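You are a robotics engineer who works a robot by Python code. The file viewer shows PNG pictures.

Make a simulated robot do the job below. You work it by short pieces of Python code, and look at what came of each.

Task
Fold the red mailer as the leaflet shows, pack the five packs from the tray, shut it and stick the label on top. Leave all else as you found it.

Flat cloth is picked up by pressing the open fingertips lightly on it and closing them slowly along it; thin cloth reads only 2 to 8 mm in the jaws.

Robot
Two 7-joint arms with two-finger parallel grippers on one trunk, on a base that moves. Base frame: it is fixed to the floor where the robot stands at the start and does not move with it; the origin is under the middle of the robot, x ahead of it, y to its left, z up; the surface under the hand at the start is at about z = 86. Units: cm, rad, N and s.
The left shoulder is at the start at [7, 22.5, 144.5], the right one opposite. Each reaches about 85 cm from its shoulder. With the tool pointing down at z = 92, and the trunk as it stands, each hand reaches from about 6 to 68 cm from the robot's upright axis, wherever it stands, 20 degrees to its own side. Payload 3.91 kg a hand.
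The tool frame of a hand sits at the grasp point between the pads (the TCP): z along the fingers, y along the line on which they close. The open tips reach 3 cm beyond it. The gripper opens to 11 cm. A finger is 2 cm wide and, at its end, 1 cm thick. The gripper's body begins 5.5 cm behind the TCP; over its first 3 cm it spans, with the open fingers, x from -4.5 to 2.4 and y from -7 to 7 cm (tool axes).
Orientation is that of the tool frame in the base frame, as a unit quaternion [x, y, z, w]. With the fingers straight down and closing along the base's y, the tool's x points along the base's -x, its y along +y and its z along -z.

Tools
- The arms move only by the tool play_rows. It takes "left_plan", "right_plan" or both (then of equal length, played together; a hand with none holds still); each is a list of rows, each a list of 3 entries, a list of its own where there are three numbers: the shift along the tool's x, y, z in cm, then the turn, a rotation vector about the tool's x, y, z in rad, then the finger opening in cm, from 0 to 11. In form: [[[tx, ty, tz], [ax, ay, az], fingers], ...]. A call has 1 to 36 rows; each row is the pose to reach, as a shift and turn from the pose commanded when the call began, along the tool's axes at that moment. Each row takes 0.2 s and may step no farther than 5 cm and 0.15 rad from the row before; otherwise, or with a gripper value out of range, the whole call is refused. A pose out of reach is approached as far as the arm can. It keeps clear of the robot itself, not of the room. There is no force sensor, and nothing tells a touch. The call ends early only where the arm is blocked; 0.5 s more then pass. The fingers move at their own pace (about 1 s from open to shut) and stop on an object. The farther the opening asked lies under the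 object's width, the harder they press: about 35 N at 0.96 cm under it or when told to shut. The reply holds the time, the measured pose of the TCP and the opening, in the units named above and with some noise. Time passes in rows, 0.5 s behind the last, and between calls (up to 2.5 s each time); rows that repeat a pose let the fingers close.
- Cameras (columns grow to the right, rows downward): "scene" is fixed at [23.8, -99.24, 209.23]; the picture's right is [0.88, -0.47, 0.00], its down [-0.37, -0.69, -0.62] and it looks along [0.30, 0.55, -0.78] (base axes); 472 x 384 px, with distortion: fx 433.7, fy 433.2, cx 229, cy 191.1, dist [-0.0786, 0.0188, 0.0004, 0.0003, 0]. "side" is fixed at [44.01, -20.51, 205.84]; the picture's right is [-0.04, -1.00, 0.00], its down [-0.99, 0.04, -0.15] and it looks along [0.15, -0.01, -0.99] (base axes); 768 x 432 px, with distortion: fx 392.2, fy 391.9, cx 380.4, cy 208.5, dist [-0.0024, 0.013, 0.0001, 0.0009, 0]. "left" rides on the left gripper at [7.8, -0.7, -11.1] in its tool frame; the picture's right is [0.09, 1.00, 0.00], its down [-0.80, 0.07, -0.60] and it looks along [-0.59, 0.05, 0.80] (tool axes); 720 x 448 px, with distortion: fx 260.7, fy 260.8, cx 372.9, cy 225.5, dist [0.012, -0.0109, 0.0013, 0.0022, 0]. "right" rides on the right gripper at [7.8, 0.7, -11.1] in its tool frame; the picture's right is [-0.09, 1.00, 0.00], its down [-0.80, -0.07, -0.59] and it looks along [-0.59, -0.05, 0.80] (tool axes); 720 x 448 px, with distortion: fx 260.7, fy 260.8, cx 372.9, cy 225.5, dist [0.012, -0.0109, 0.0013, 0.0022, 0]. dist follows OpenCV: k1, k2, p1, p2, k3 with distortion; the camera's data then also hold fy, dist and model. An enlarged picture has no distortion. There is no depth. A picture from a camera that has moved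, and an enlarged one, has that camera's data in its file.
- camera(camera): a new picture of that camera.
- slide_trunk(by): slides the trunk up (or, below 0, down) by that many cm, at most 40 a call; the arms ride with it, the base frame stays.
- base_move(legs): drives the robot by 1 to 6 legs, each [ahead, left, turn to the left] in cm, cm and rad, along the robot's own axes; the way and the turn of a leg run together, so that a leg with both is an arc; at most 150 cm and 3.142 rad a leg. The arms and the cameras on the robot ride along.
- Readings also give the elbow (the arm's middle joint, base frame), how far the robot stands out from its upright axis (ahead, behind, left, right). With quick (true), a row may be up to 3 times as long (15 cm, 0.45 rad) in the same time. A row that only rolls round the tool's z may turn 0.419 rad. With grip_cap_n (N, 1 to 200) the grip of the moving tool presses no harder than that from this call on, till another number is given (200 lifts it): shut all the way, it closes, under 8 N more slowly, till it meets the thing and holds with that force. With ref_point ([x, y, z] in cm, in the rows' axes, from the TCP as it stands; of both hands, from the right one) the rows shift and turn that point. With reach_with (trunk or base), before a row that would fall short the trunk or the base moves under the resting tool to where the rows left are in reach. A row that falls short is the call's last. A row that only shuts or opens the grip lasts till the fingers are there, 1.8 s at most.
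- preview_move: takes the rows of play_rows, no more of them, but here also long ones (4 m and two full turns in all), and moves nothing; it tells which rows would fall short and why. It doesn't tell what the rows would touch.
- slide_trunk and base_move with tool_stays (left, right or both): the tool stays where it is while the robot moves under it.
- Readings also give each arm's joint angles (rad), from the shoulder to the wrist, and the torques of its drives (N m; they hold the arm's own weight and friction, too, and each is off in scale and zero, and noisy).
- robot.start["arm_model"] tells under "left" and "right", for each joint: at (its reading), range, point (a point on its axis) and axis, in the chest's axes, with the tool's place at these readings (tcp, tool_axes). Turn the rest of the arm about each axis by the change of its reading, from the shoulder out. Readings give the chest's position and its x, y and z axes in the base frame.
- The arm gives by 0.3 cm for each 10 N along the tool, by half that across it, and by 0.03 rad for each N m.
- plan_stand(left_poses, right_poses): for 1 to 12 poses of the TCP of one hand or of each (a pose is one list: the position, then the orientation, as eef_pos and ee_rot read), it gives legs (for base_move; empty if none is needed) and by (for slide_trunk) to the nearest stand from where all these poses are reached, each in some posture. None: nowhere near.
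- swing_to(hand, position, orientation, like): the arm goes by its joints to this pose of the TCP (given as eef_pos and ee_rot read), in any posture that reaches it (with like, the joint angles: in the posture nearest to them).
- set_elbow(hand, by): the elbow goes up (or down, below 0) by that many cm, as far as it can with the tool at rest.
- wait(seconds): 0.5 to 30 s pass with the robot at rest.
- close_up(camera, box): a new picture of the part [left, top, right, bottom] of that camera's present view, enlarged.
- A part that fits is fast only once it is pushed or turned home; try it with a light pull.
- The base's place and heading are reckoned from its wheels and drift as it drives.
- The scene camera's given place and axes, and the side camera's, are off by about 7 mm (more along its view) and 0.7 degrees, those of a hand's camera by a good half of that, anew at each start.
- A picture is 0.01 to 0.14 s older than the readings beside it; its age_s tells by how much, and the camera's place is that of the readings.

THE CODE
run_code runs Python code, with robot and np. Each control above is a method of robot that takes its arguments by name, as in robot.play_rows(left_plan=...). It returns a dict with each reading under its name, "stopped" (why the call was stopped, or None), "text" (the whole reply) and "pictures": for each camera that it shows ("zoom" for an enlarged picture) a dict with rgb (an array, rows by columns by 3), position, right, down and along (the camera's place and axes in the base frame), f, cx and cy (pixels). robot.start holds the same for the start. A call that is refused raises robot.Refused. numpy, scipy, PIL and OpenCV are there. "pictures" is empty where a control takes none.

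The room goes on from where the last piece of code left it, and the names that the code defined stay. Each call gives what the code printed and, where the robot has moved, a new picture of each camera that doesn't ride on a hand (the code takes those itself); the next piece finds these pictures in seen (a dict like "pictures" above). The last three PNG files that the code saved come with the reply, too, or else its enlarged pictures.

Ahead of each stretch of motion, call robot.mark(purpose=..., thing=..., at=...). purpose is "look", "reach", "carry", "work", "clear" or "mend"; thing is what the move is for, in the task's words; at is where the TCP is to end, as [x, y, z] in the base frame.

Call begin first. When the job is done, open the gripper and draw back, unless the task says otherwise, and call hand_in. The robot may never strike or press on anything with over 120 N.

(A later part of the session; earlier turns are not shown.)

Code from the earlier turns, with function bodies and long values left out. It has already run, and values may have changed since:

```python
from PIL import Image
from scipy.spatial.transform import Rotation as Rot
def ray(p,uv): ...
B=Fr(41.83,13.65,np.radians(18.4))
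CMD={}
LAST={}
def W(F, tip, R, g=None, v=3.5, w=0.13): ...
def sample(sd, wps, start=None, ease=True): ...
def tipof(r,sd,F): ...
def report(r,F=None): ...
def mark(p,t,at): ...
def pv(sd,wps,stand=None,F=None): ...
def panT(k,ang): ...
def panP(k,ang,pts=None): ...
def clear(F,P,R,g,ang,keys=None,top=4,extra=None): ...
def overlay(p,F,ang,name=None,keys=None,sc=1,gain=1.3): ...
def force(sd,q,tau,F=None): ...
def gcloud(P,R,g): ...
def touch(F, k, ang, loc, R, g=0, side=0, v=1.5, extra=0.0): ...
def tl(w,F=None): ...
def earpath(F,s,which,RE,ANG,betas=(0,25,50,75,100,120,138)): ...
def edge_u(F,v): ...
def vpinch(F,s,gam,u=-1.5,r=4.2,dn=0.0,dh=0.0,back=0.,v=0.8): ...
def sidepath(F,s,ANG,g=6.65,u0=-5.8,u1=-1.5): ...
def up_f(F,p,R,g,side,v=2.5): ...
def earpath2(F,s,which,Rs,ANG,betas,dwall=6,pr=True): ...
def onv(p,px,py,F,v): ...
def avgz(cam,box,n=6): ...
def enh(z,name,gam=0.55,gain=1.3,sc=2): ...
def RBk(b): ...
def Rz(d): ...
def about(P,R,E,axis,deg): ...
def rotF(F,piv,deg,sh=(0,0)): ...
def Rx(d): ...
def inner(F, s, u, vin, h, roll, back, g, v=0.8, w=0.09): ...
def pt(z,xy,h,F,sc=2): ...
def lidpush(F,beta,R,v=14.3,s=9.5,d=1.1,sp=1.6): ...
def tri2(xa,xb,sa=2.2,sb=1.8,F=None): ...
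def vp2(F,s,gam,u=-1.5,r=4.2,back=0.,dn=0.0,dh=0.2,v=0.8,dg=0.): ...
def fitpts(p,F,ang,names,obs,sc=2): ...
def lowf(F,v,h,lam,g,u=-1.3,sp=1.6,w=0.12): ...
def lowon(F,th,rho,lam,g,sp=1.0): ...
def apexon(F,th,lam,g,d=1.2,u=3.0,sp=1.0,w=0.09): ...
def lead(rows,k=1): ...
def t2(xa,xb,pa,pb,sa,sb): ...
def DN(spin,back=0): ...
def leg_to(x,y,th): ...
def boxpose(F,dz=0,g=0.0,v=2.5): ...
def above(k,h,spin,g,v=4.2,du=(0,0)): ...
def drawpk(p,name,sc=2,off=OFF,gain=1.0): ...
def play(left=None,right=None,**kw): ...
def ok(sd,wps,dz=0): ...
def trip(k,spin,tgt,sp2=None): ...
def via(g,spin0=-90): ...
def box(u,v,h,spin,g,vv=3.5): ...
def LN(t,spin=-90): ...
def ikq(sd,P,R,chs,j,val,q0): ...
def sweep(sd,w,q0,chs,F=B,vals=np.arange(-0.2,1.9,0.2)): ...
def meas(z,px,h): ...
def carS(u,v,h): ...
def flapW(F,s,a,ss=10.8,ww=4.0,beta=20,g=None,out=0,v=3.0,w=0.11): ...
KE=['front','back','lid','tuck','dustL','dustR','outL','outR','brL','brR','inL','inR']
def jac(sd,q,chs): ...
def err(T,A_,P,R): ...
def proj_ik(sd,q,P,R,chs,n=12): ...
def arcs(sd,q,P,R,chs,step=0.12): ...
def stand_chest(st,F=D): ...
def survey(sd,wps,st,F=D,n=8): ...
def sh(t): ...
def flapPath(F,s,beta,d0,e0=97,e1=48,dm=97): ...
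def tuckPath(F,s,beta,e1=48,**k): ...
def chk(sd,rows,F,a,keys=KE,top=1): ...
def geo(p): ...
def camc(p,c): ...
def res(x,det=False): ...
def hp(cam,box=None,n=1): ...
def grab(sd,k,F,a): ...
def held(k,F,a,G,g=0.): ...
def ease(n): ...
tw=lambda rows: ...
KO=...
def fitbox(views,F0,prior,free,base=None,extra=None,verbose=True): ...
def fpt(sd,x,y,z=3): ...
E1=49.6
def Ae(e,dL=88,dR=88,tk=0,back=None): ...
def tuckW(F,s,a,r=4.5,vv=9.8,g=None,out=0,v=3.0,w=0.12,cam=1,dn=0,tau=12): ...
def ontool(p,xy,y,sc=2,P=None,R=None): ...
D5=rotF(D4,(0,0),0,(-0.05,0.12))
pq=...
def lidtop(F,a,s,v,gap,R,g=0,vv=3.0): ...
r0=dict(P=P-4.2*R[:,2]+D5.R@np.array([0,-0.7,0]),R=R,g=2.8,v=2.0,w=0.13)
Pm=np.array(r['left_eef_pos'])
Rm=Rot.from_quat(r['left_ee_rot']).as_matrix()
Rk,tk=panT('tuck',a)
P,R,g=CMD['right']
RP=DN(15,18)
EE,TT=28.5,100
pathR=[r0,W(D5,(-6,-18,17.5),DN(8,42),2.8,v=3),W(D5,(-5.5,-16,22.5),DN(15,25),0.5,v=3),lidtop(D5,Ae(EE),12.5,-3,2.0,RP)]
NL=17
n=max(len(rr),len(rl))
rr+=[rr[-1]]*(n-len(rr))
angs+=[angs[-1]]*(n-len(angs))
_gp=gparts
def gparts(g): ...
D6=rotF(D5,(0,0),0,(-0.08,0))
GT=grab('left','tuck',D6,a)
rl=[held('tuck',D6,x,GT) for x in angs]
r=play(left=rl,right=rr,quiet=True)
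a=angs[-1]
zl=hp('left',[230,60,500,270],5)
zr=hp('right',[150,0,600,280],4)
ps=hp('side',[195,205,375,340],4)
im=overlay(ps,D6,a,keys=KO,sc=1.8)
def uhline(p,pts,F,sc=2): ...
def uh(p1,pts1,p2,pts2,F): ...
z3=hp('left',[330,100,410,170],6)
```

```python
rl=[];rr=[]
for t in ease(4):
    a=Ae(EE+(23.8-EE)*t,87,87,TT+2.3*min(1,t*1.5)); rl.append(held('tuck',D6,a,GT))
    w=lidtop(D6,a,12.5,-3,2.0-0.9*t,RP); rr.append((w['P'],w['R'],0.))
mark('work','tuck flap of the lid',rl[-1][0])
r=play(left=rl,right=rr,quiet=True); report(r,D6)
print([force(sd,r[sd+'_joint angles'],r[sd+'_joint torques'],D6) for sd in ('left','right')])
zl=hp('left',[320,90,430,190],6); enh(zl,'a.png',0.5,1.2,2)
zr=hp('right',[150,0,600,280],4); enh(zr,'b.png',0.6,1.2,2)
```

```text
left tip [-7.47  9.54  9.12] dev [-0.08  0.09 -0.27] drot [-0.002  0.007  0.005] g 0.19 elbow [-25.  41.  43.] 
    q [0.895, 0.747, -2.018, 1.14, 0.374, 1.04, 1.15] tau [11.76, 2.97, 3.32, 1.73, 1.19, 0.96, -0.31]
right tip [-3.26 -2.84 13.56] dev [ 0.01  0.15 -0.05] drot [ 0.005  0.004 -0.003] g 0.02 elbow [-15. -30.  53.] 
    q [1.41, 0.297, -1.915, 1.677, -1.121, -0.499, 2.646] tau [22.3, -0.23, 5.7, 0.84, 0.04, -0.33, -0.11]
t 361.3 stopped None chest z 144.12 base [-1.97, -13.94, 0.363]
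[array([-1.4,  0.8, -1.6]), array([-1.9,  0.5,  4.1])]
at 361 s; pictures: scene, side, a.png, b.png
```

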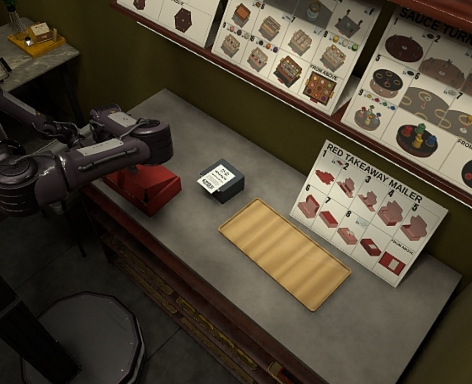

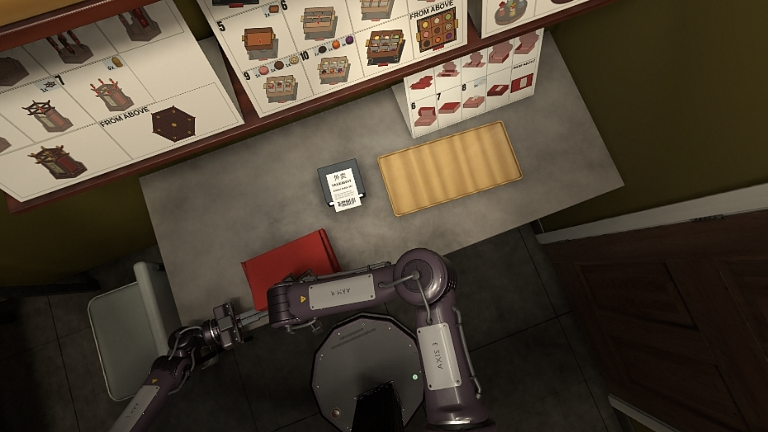

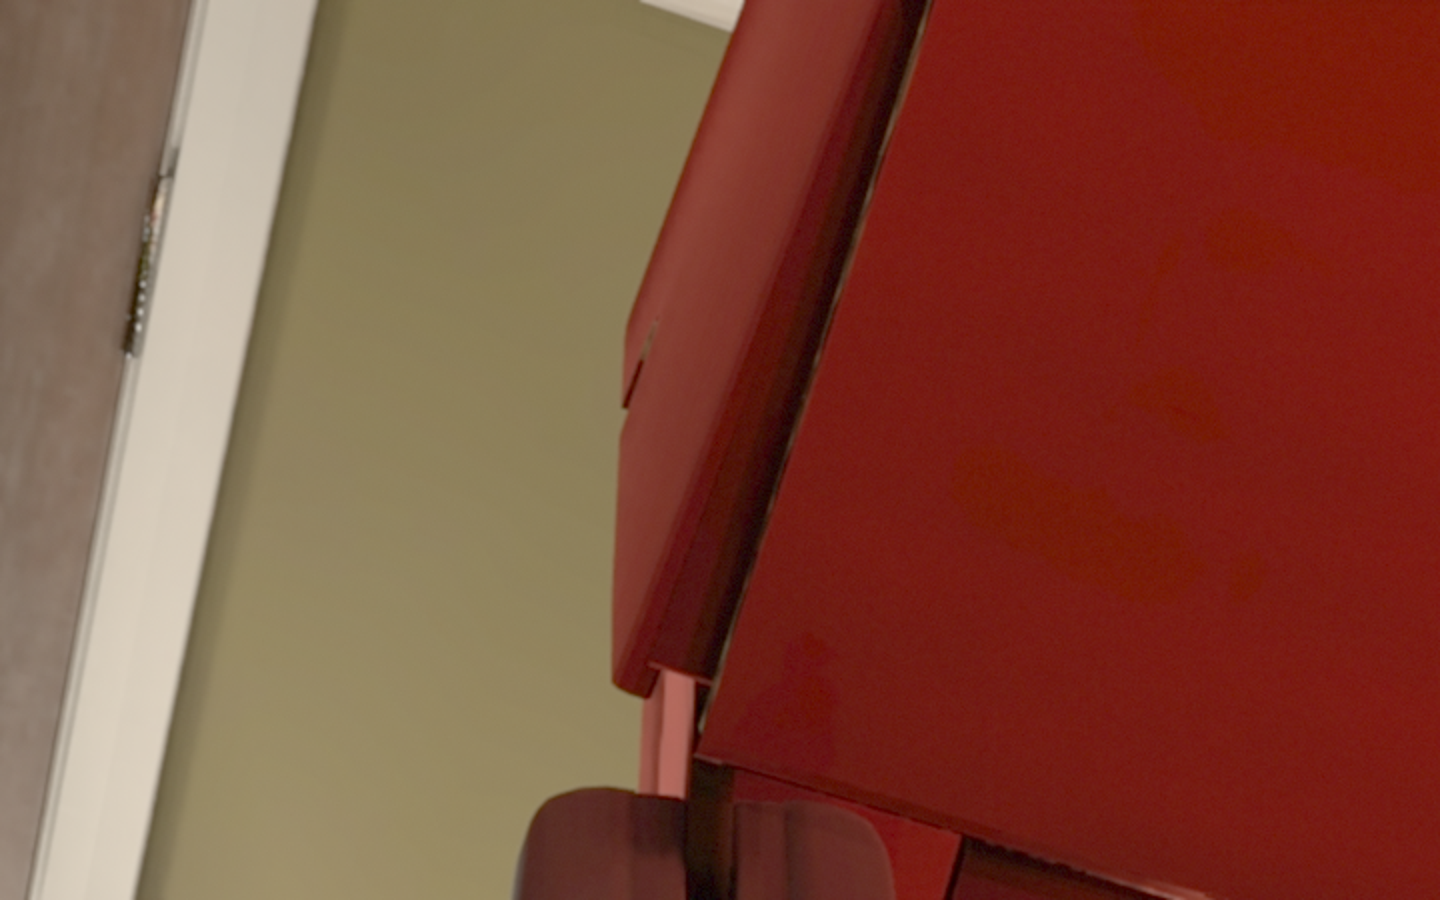

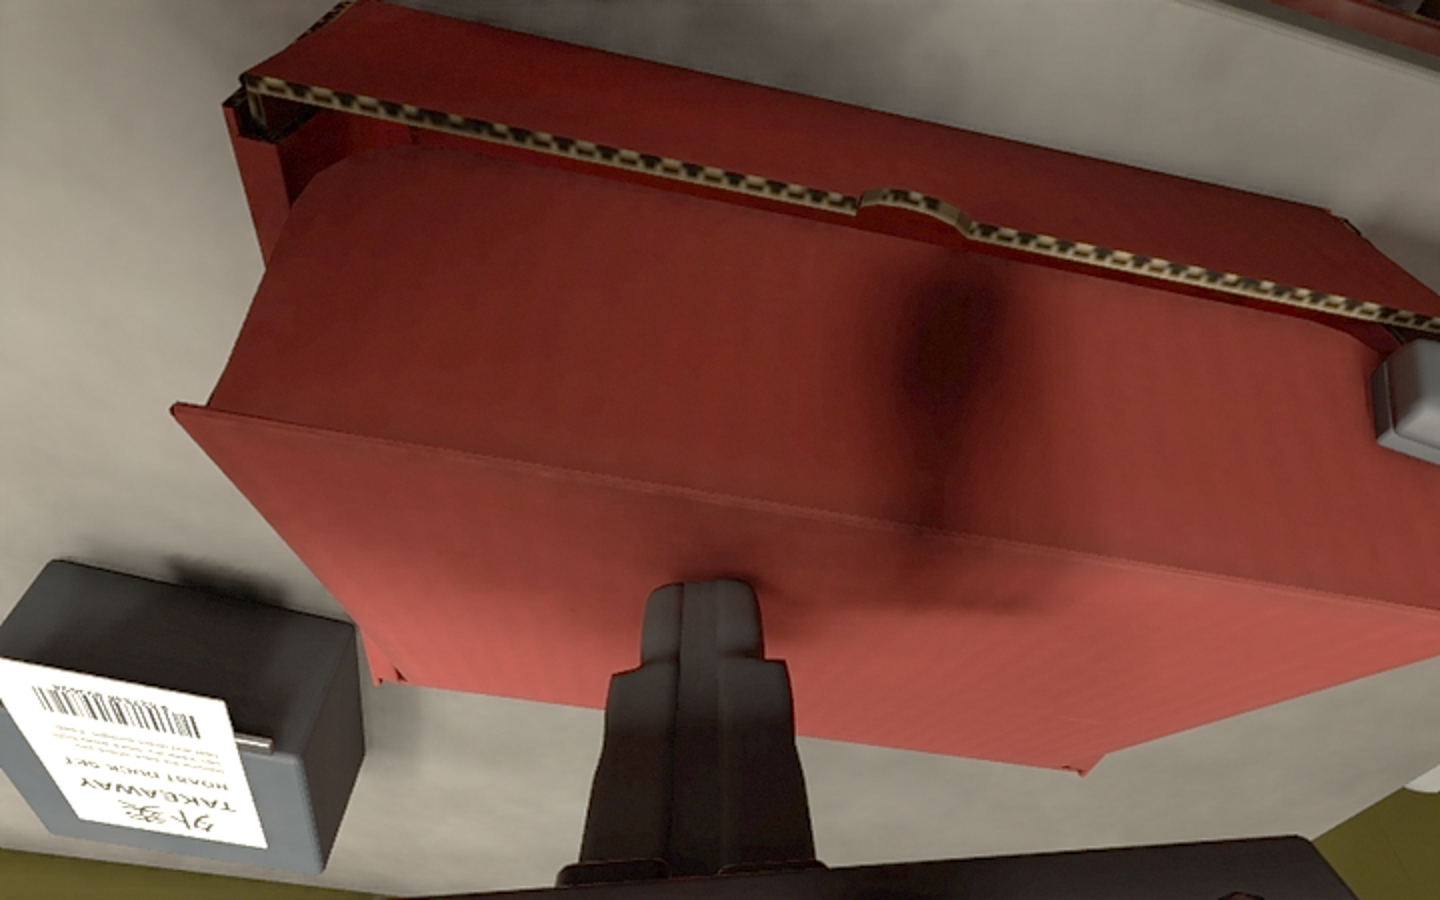

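```python
rl=[];rr=[]
for t in (0.35,0.75,1,1):
    a=Ae(23.8+(21.7-23.8)*t,87,87,102.3-0.8*t); rl.append(held('tuck',D6,a,GT))
    w=lidtop(D6,a,12.5,-3,1.1-1.3*t,RP); rr.append((w['P'],w['R'],0.))
rl=rl[:3]; rr=rr[:3]
r=play(left=rl,right=rr,quiet=True); report(r,D6)
print([force(sd,r[sd+'_joint angles'],r[sd+'_joint torques'],D6) for sd in ('left','right')])
zl=hp('left',[300,110,470,260],6); enh(zl,'a.png',0.5,1.2,2)
zr=hp('right',[150,0,600,280],4); enh(zr,'b.png',0.6,1.2,2)
```

```text
left tip [-7.74  9.44  8.44] dev [-0.23 -0.01 -0.37] drot [0.008 0.004 0.004] g 0.19 elbow [-25.  41.  42.] 
    q [0.885, 0.733, -2.023, 1.119, 0.38, 1.037, 1.126] tau [15.41, 2.78, 5.36, 2.91, 2.2, 1.61, -0.24]
right tip [-3.73 -2.87 12.4 ] dev [0.21 0.14 0.4 ] drot [ 0.001 -0.006 -0.007] g 0.02 elbow [-15. -30.  52.] 
    q [1.386, 0.291, -1.927, 1.669, -1.1, -0.531, 2.642] tau [14.82, -2.01, 3.85, 2.03, 0.19, 0.58, -0.05]
t 362.2 stopped None chest z 144.08 base [-1.97, -13.94, 0.362]
[array([-0.5,  0.7,  5.2]), array([-2.9,  3.6, -6.6])]
at 362 s; pictures: scene, side, a.png, b.png
```

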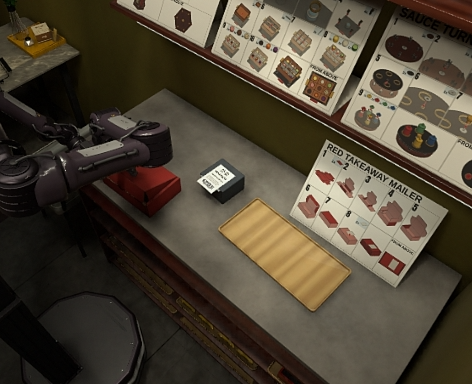

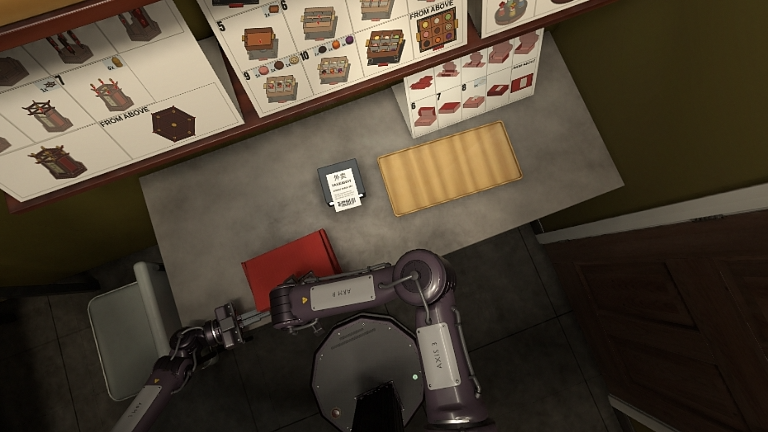

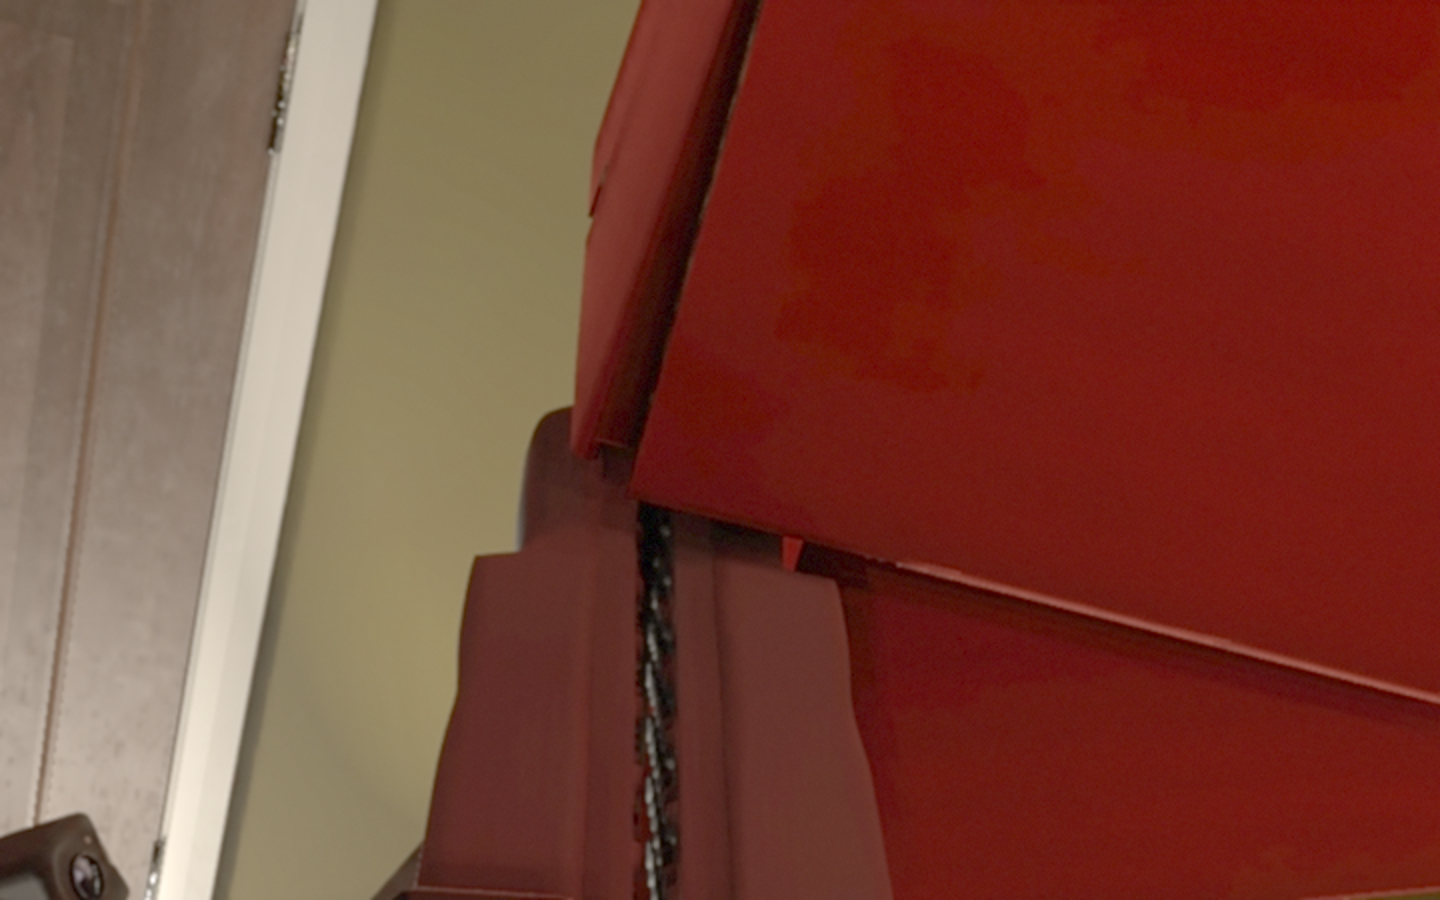

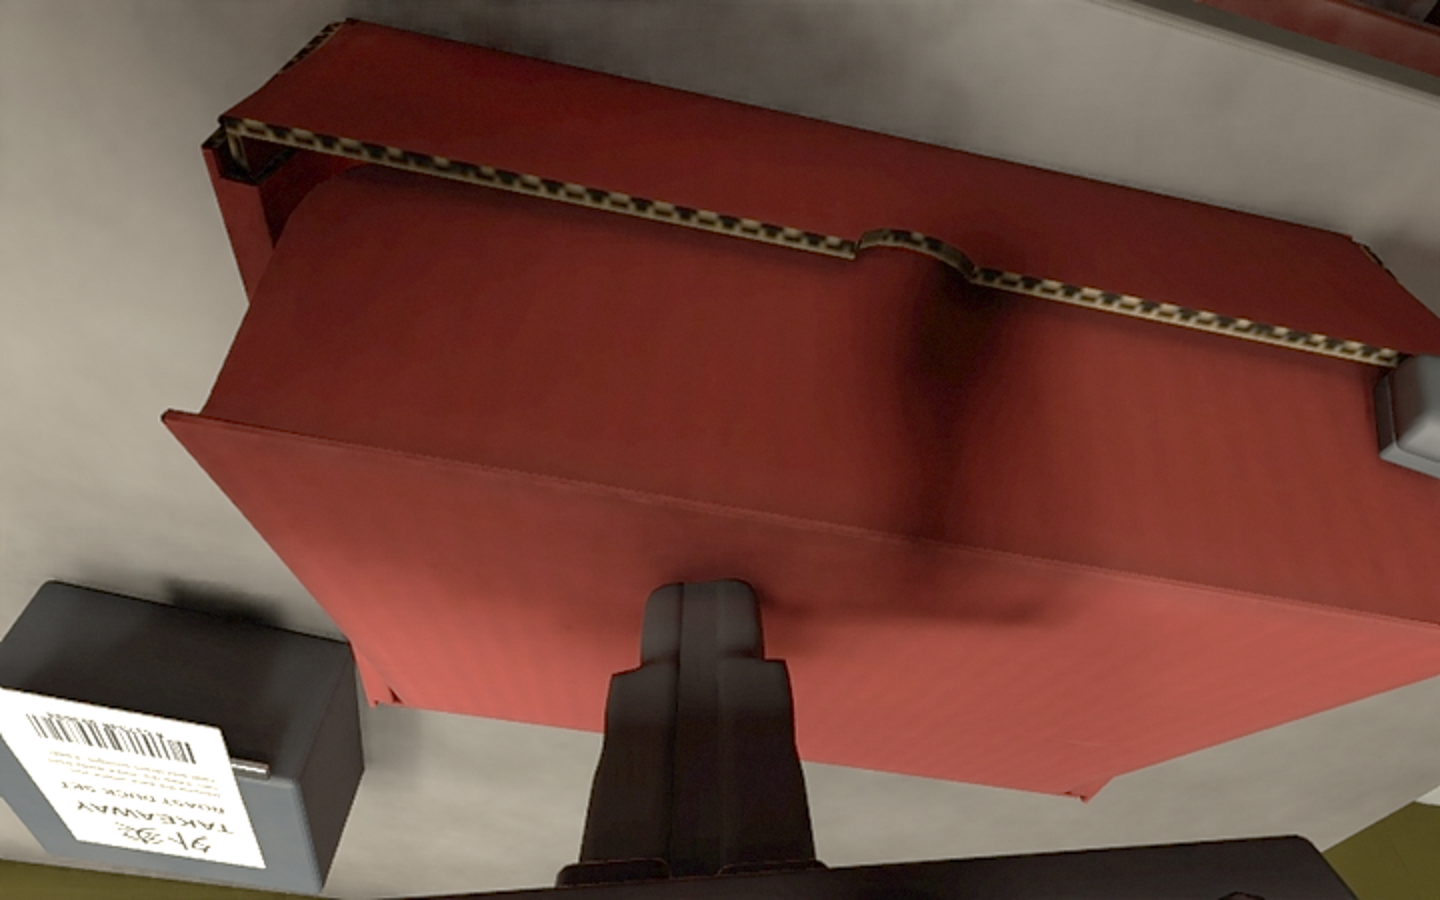

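```python
P,R,g=CMD['left']; Rk,tk=panT('tuck',a); nout=-D6.R@Rk[:,2]; print((nout@D6.R).round(2))
w=lidtop(D6,a,12.5,-3,0.05,RP); rr=[(w['P'],w['R'],0.)]
rl=[(P+0.12*nout,R,1.0),(P+0.3*nout,R,1.0),(P+0.32*nout,R,1.0),(P+0.32*nout-0.5*R[:,2],R,1.0),(P+0.32*nout-1.6*R[:,2],R,1.0),(P+0.32*nout-3.2*R[:,2],R,1.0),(P+0.32*nout-5.0*R[:,2]+np.array([0,0,0.5]),R,1.0)]
mark('clear','tuck flap of the lid',rl[-1][0])
r=play(left=rl,right=rr,quiet=True); report(r,D6)
print([force(sd,r[sd+'_joint angles'],r[sd+'_joint torques'],D6) for sd in ('left','right')])
zl=hp('left',[230,20,560,270],6); enh(zl,'a.png',0.5,1.2,2)
zr=hp('right',[150,0,600,280],4); enh(zr,'b.png',0.6,1.2,2)
```

```text
[-0.98  0.    0.18]
left tip [-7.58 14.14 10.22] dev [ 0.07 -0.2  -0.2 ] drot [-0.    -0.003 -0.   ] g 0.93 elbow [-26.  43.  44.] 
    q [0.913, 0.833, -2.021, 1.143, 0.372, 1.122, 1.119] tau [11.99, 5.91, 3.94, -0.01, 1.2, 1.07, 0.01]
right tip [-3.89 -2.46 12.49] dev [-0.01  0.51  0.26] drot [ 0.009  0.004 -0.002] g 0.02 elbow [-15. -30.  52.] 
    q [1.384, 0.293, -1.925, 1.669, -1.093, -0.522, 2.637] tau [19.07, 0.0, 3.91, 0.3, -0.88, -0.25, -0.19]
t 364.1 stopped None chest z 144.12 base [-1.97, -13.94, 0.363]
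[array([0.4, 4.3, 0.2]), array([-3.4, -1.8, -0.1])]
at 364 s; pictures: scene, side, a.png, b.png
```

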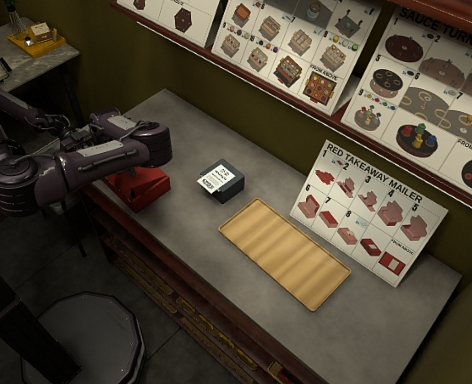

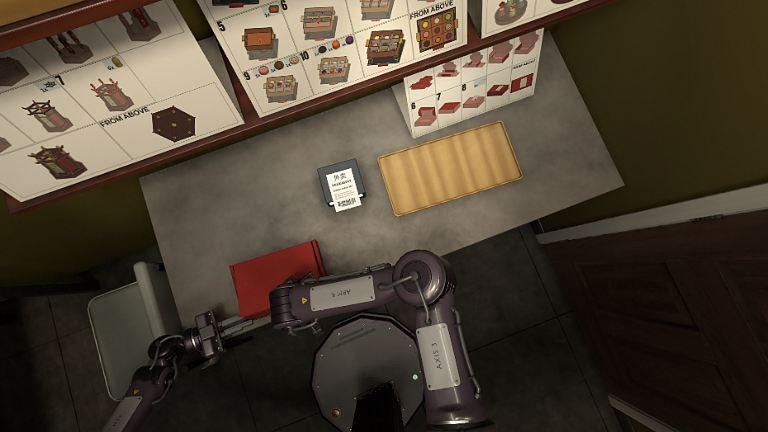

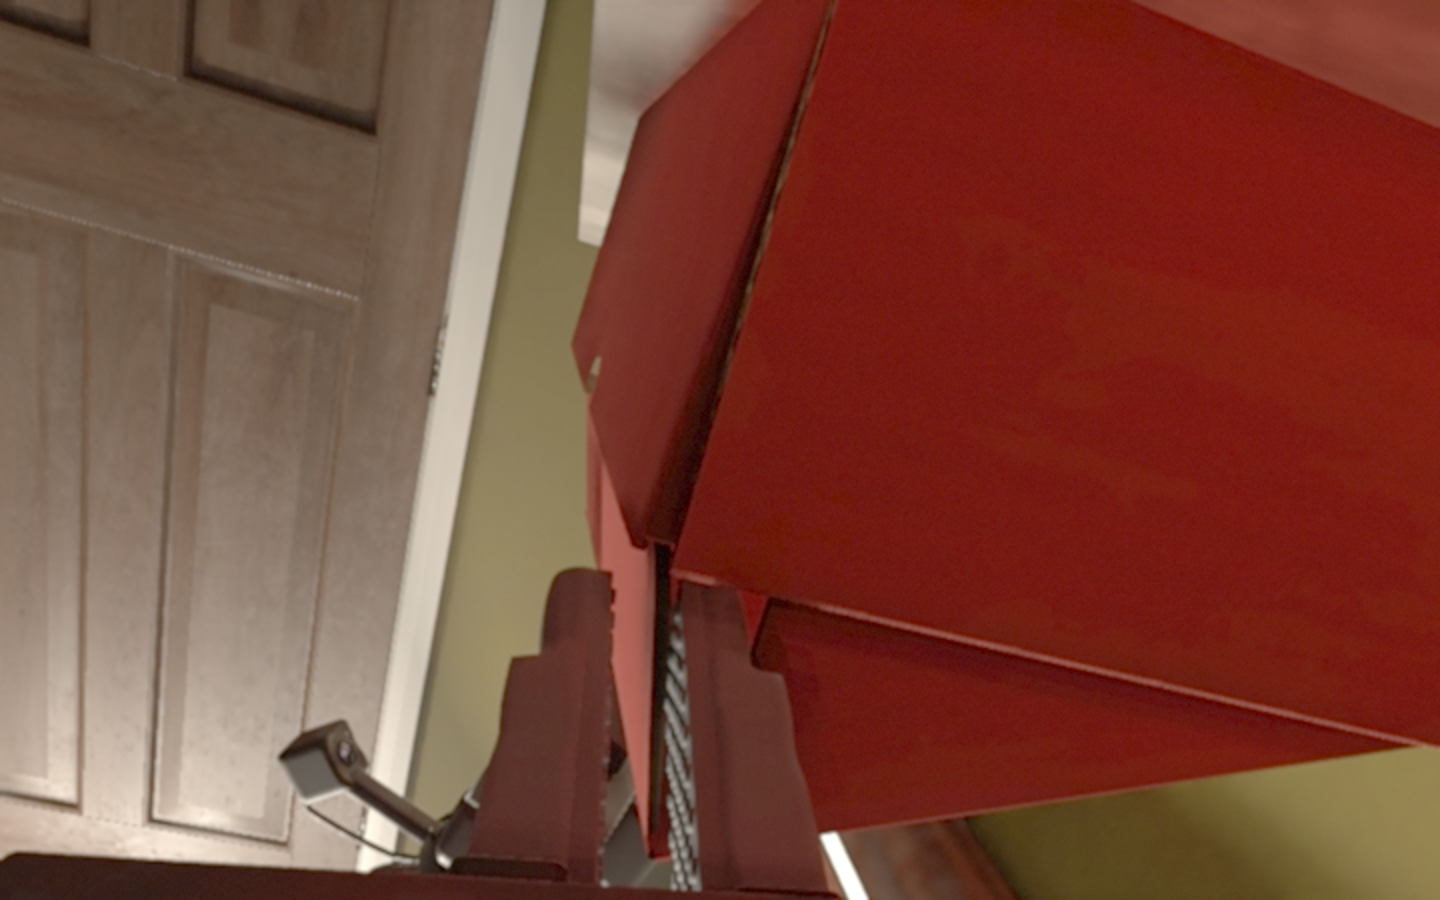

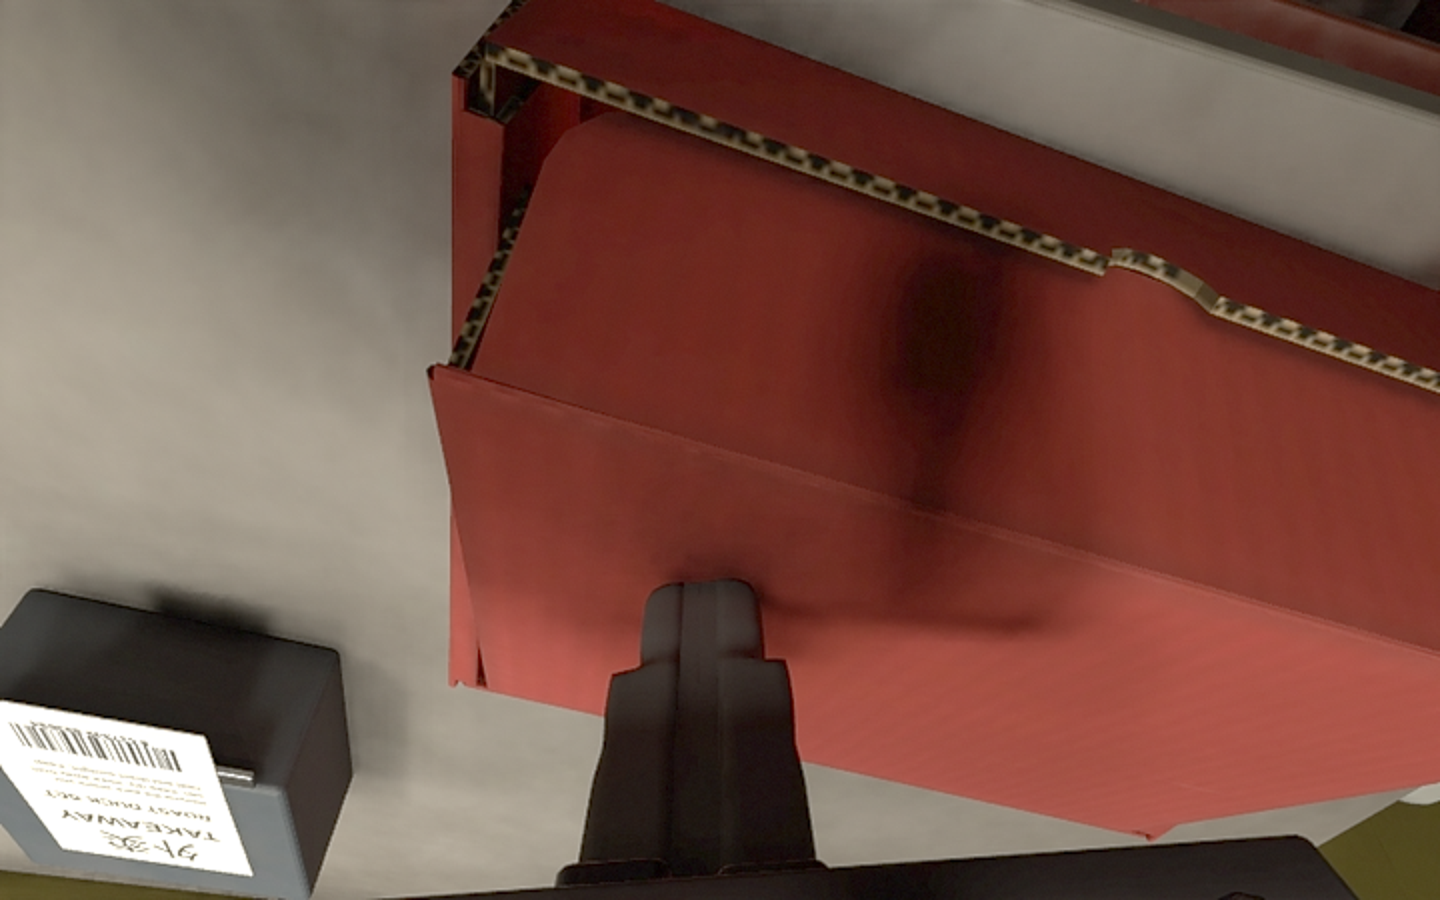

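```python
P,R,g=CMD['left']
rl=[(P+D6.R@np.array([0,-0.1*k/4,-1.65*t]),R,1.0) for k,t in enumerate((0.2,0.5,0.8,1),1)]
mark('mend','mailer',rl[-1][0])
r=play(left=rl,quiet=True); report(r,D6)
print([force(sd,r[sd+'_joint angles'],r[sd+'_joint torques'],D6) for sd in ('left','right')])
zl=hp('left',[230,20,560,270],6); enh(zl,'a.png',0.5,1.2,2)
zr=hp('right',[150,0,600,280],4); enh(zr,'b.png',0.6,1.2,2)
ps=hp('side',[185,215,365,350],4); enh(ps,'c.png',0.7,1.2,2)
```

```text
left tip [-7.73 14.2   8.7 ] dev [-0.08 -0.04 -0.06] drot [0.002 0.    0.001] g 0.92 elbow [-26.  43.  43.] 
    q [0.857, 0.794, -1.984, 1.066, 0.379, 1.15, 1.112] tau [11.88, 5.12, 3.11, 0.87, 0.95, 0.6, -0.06]
right tip [-3.9  -2.78 12.12] dev [-0.01  0.21 -0.11] drot [ 0.003  0.006 -0.003] g 0.02 elbow [-15. -30.  52.] 
    q [1.382, 0.29, -1.929, 1.663, -1.096, -0.524, 2.637] tau [22.32, -1.07, 5.65, 1.2, -0.07, -0.43, -0.07]
t 365.4 stopped None chest z 144.1 base [-1.97, -13.94, 0.362]
[array([-0.1,  1.2, -2.6]), array([-2.4,  0.4,  5.2])]
at 365 s; pictures: scene, side, a.png, b.png, c.png
```

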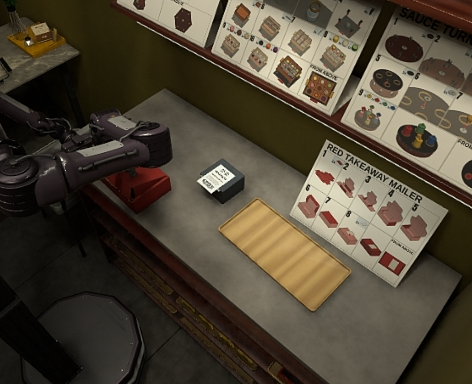

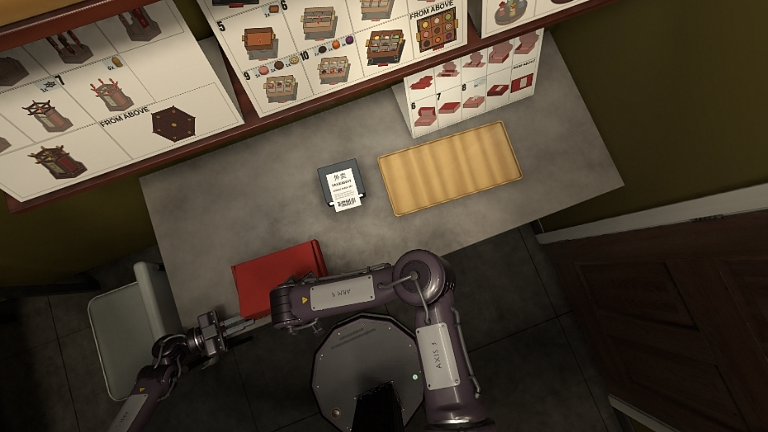

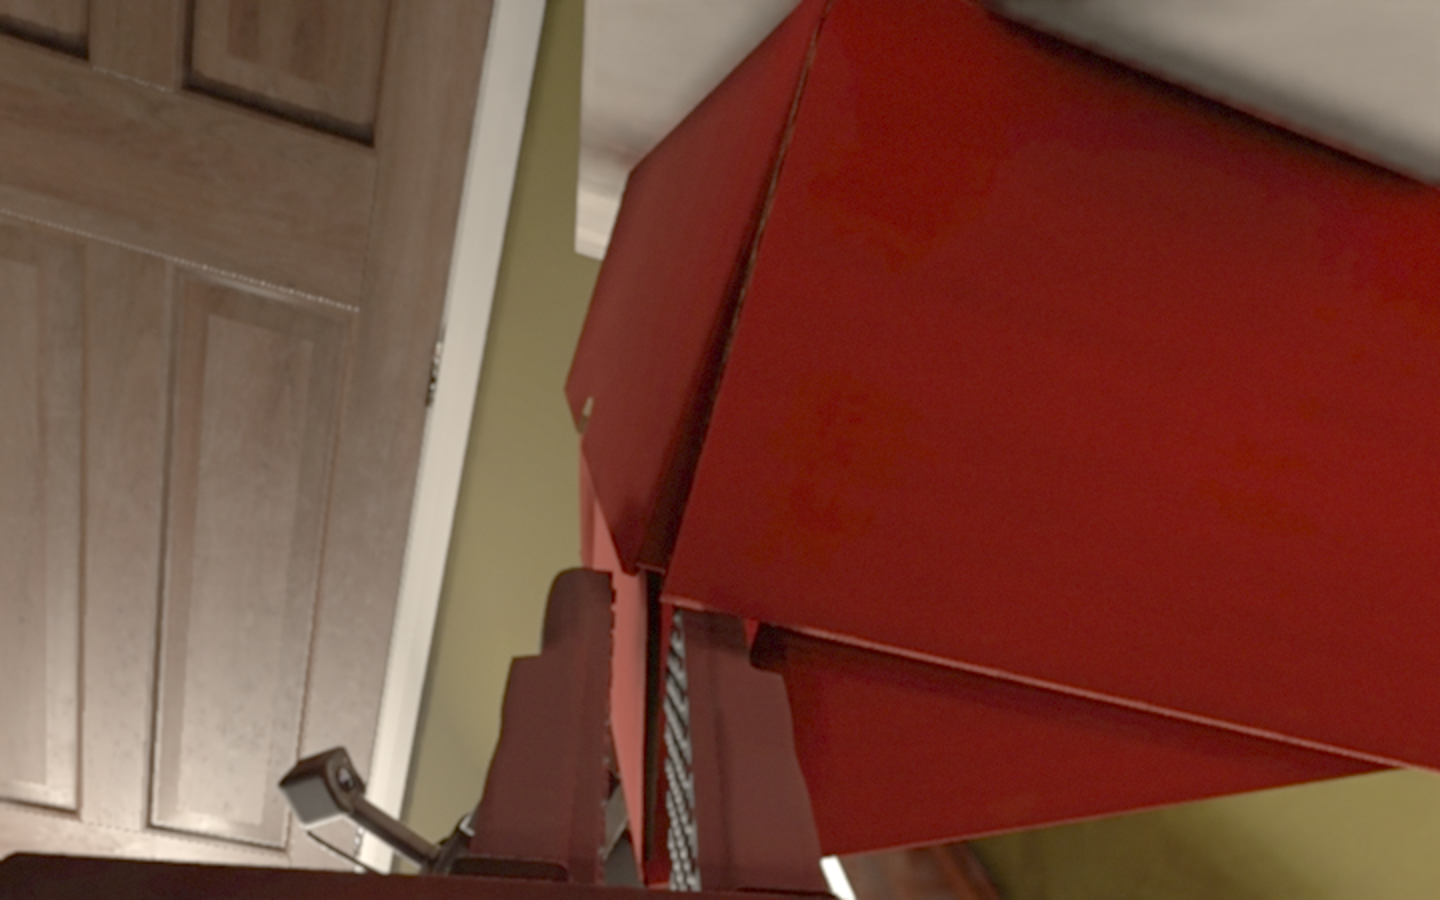

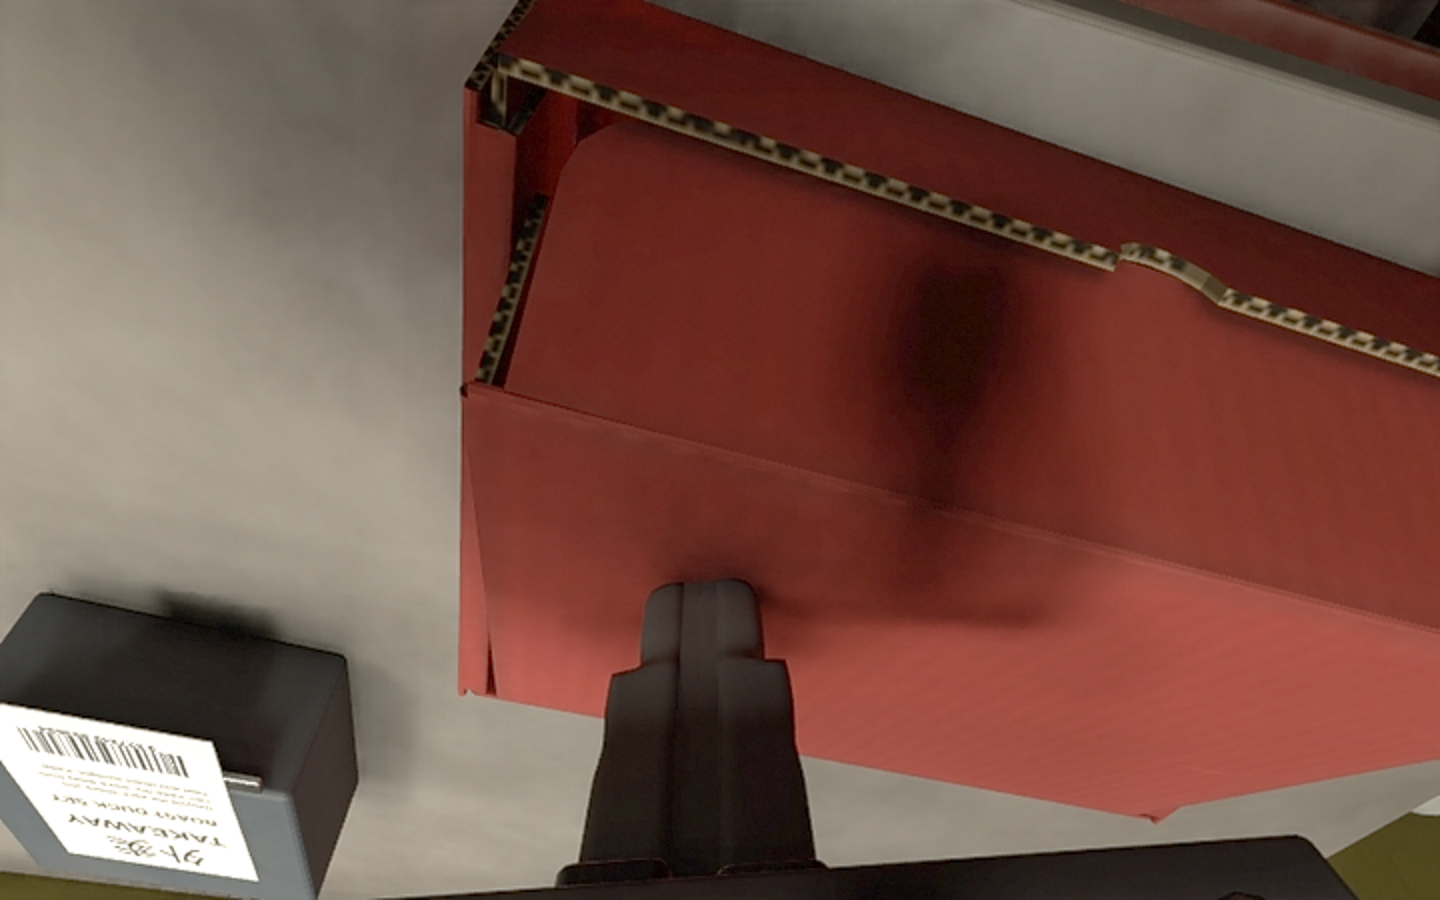

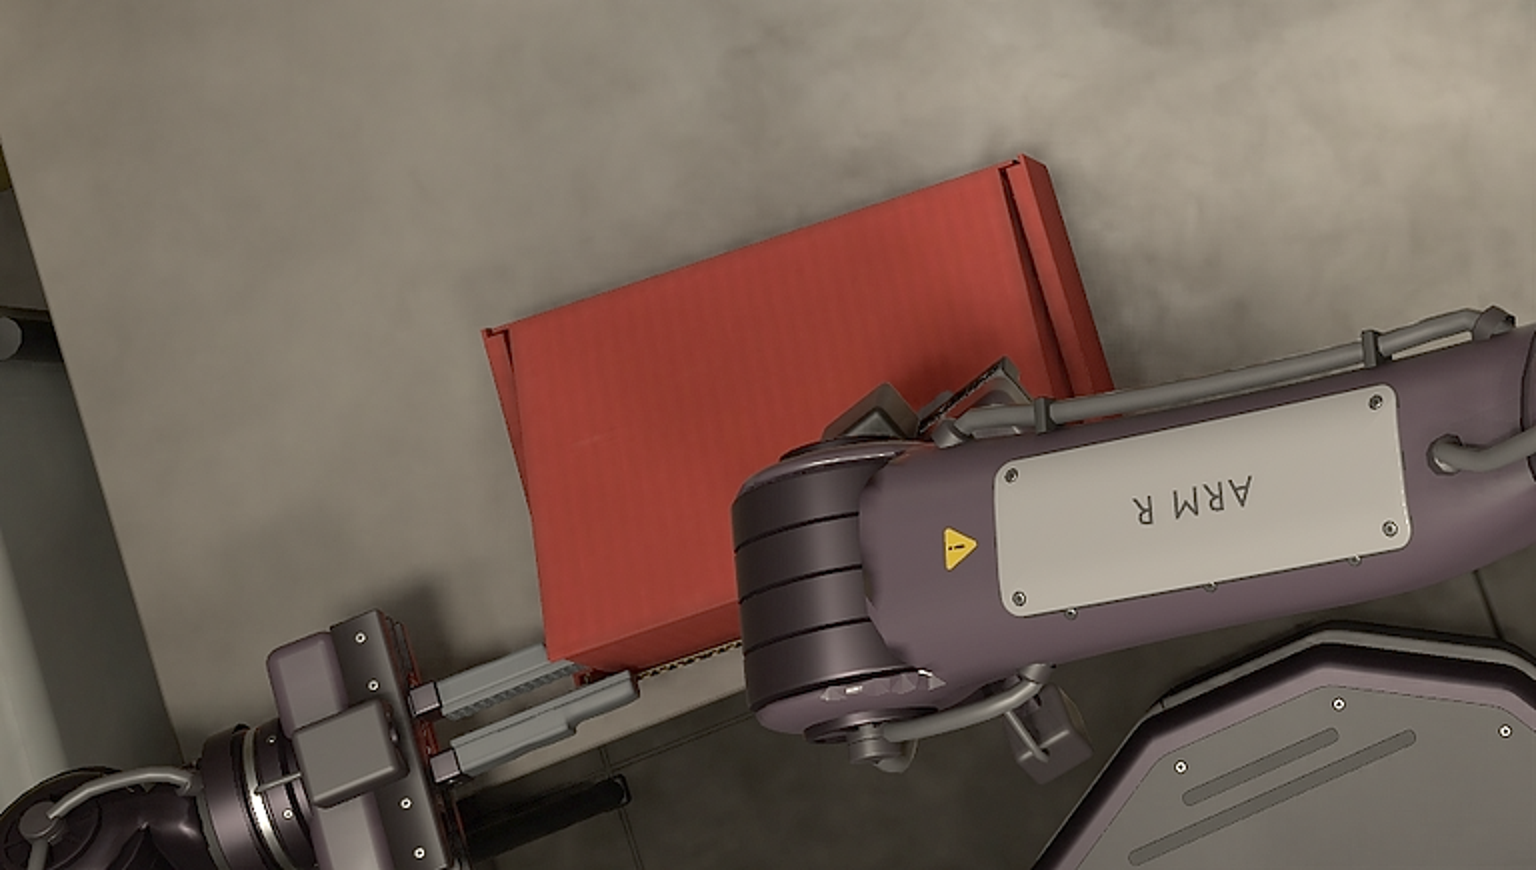

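```python
z3=hp('left',[355,165,425,245],8); enh(z3,'a.png',0.42,1.25,2)
p7,D7=fitbox([(zl,{'tLf':(662,598),'tLr':(1400,768),'fwL':(630,572),'fwR':(567,388),'bRf':(630,172)},2,4),
 (zr,{'tRf':(464,88),'tRr':(460,694),'fwR':(499,62),'lidR':(462,389),'tLr':(1157,821),'nR':(1118,260),'nL':(1222,295)},2,4),
 (ps,{'tLr':(482,330),'tRr':(1024,153),'hL':(509,328),'hR':(999,168),'lidL':(547,659)},2,2.5)],
 rotF(D6,(0,0),-5,(0,3.5)),dict(e=20,ub=7.7,uf=-8.4),dict(du=2,dv=2,yaw=5,dz=.15,uf=.5,ub=.5,e=3))
print(B.l(D7.o),np.degrees(D7.th-B.th),D7.o[2])
r=LAST['r']; print(tipof(r,'left',D7),tipof(r,'right',D7))
```

```text
{'tLf': [-2.0, -3.0], 'tLr': [22.0, 2.0], 'fwL': [2.0, -1.0], 'fwR': [0.0, 0.0], 'bRf': [-5.0, 15.0]}
{'tRf': [0.0, 0.0], 'tRr': [-1.0, -3.0], 'fwR': [-2.0, -3.0], 'lidR': [0.0, 1.0], 'tLr': [2.0, 2.0], 'nR': [-7.0, -0.0], 'nL': [7.0, 3.0]}
{'tLr': [0.0, -1.0], 'tRr': [-2.0, 1.0], 'hL': [-1.0, -1.0], 'hR': [2.0, -0.0], 'lidL': [2.0, 2.0]}
{'du': (-0.88, 0.18), 'dv': (-0.21, 0.18), 'yaw': (-0.43, 0.21), 'dz': (-0.04, 0.11), 'uf': (-8.4, 0.06), 'ub': (7.64, 0.11), 'e': (21.8, 0.49)}
[-0.81084688 -5.85499083  0.13931627] -2.2940161020823795 86.13931626570157
[-7.82512597 10.14239112  8.74190393] [-2.40606487 -6.40319003 12.16172448]
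at 365 s; pictures: a.png
```

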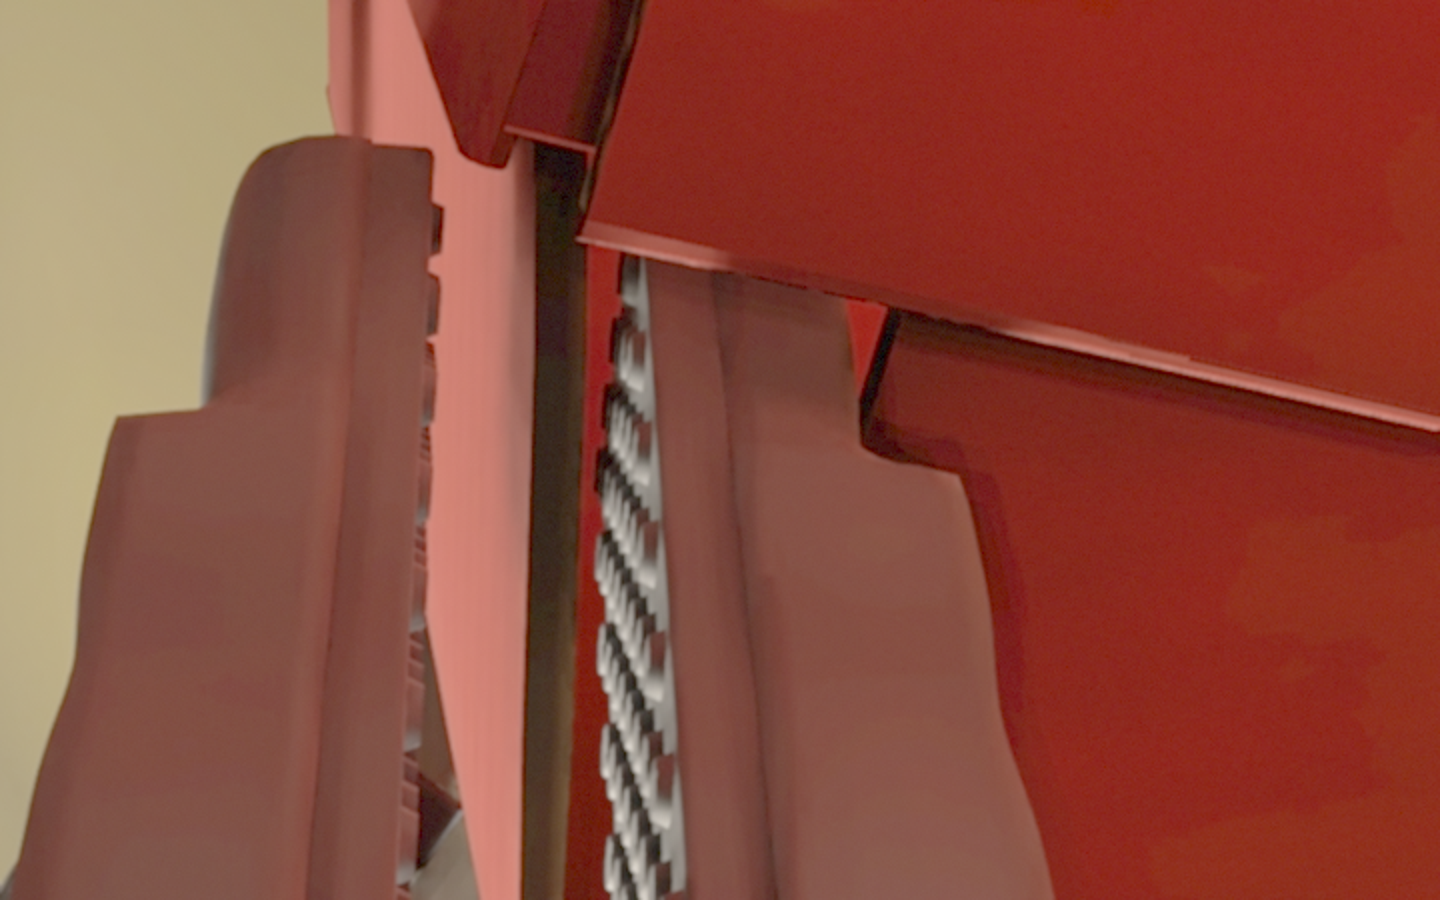

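```python
P,R,g=CMD['left']; d=-R[:,2].copy(); d[2]=0; d/=np.linalg.norm(d); no=np.cross([0,0,1],d); no*=np.sign(no@(-D7.R[:,0]))
rl=[(P+0.06*no+d*s+np.array([0,0,0.05*s]),R,1.0) for s in (0.25,0.8,1.6,2.6,3.4)]
mark('clear','tuck flap of the lid',rl[-1][0])
r=play(left=rl,quiet=True); report(r,D7)
print([force(sd,r[sd+'_joint angles'],r[sd+'_joint torques'],D7) for sd in ('left','right')])
zl=hp('left',[230,20,560,270],6); enh(zl,'a.png',0.5,1.2,2)
ps=hp('side',[185,215,365,350],4); enh(ps,'c.png',0.7,1.2,2)
```

```text
left tip [-7.98 13.5   8.87] dev [ 0.02 -0.08 -0.11] drot [ 0.001 -0.001  0.002] g 0.93 elbow [-30.  37.  43.] 
    q [0.836, 0.827, -1.951, 1.012, 0.375, 1.234, 1.11] tau [10.87, 5.1, 3.32, 0.17, 0.87, 0.84, -0.03]
right tip [-2.44 -6.37 12.21] dev [-0.07  0.24 -0.06] drot [ 0.002  0.007 -0.003] g 0.02 elbow [-11. -34.  52.] 
    q [1.382, 0.29, -1.929, 1.665, -1.096, -0.524, 2.637] tau [21.67, -0.33, 5.68, 0.95, 0.05, -0.34, -0.13]
t 366.7 stopped None chest z 144.1 base [-1.97, -13.94, 0.363]
[array([-0.8,  1.2, -2.2]), array([-1.8,  0.4,  3.5])]
at 367 s; pictures: scene, side, a.png, c.png
```

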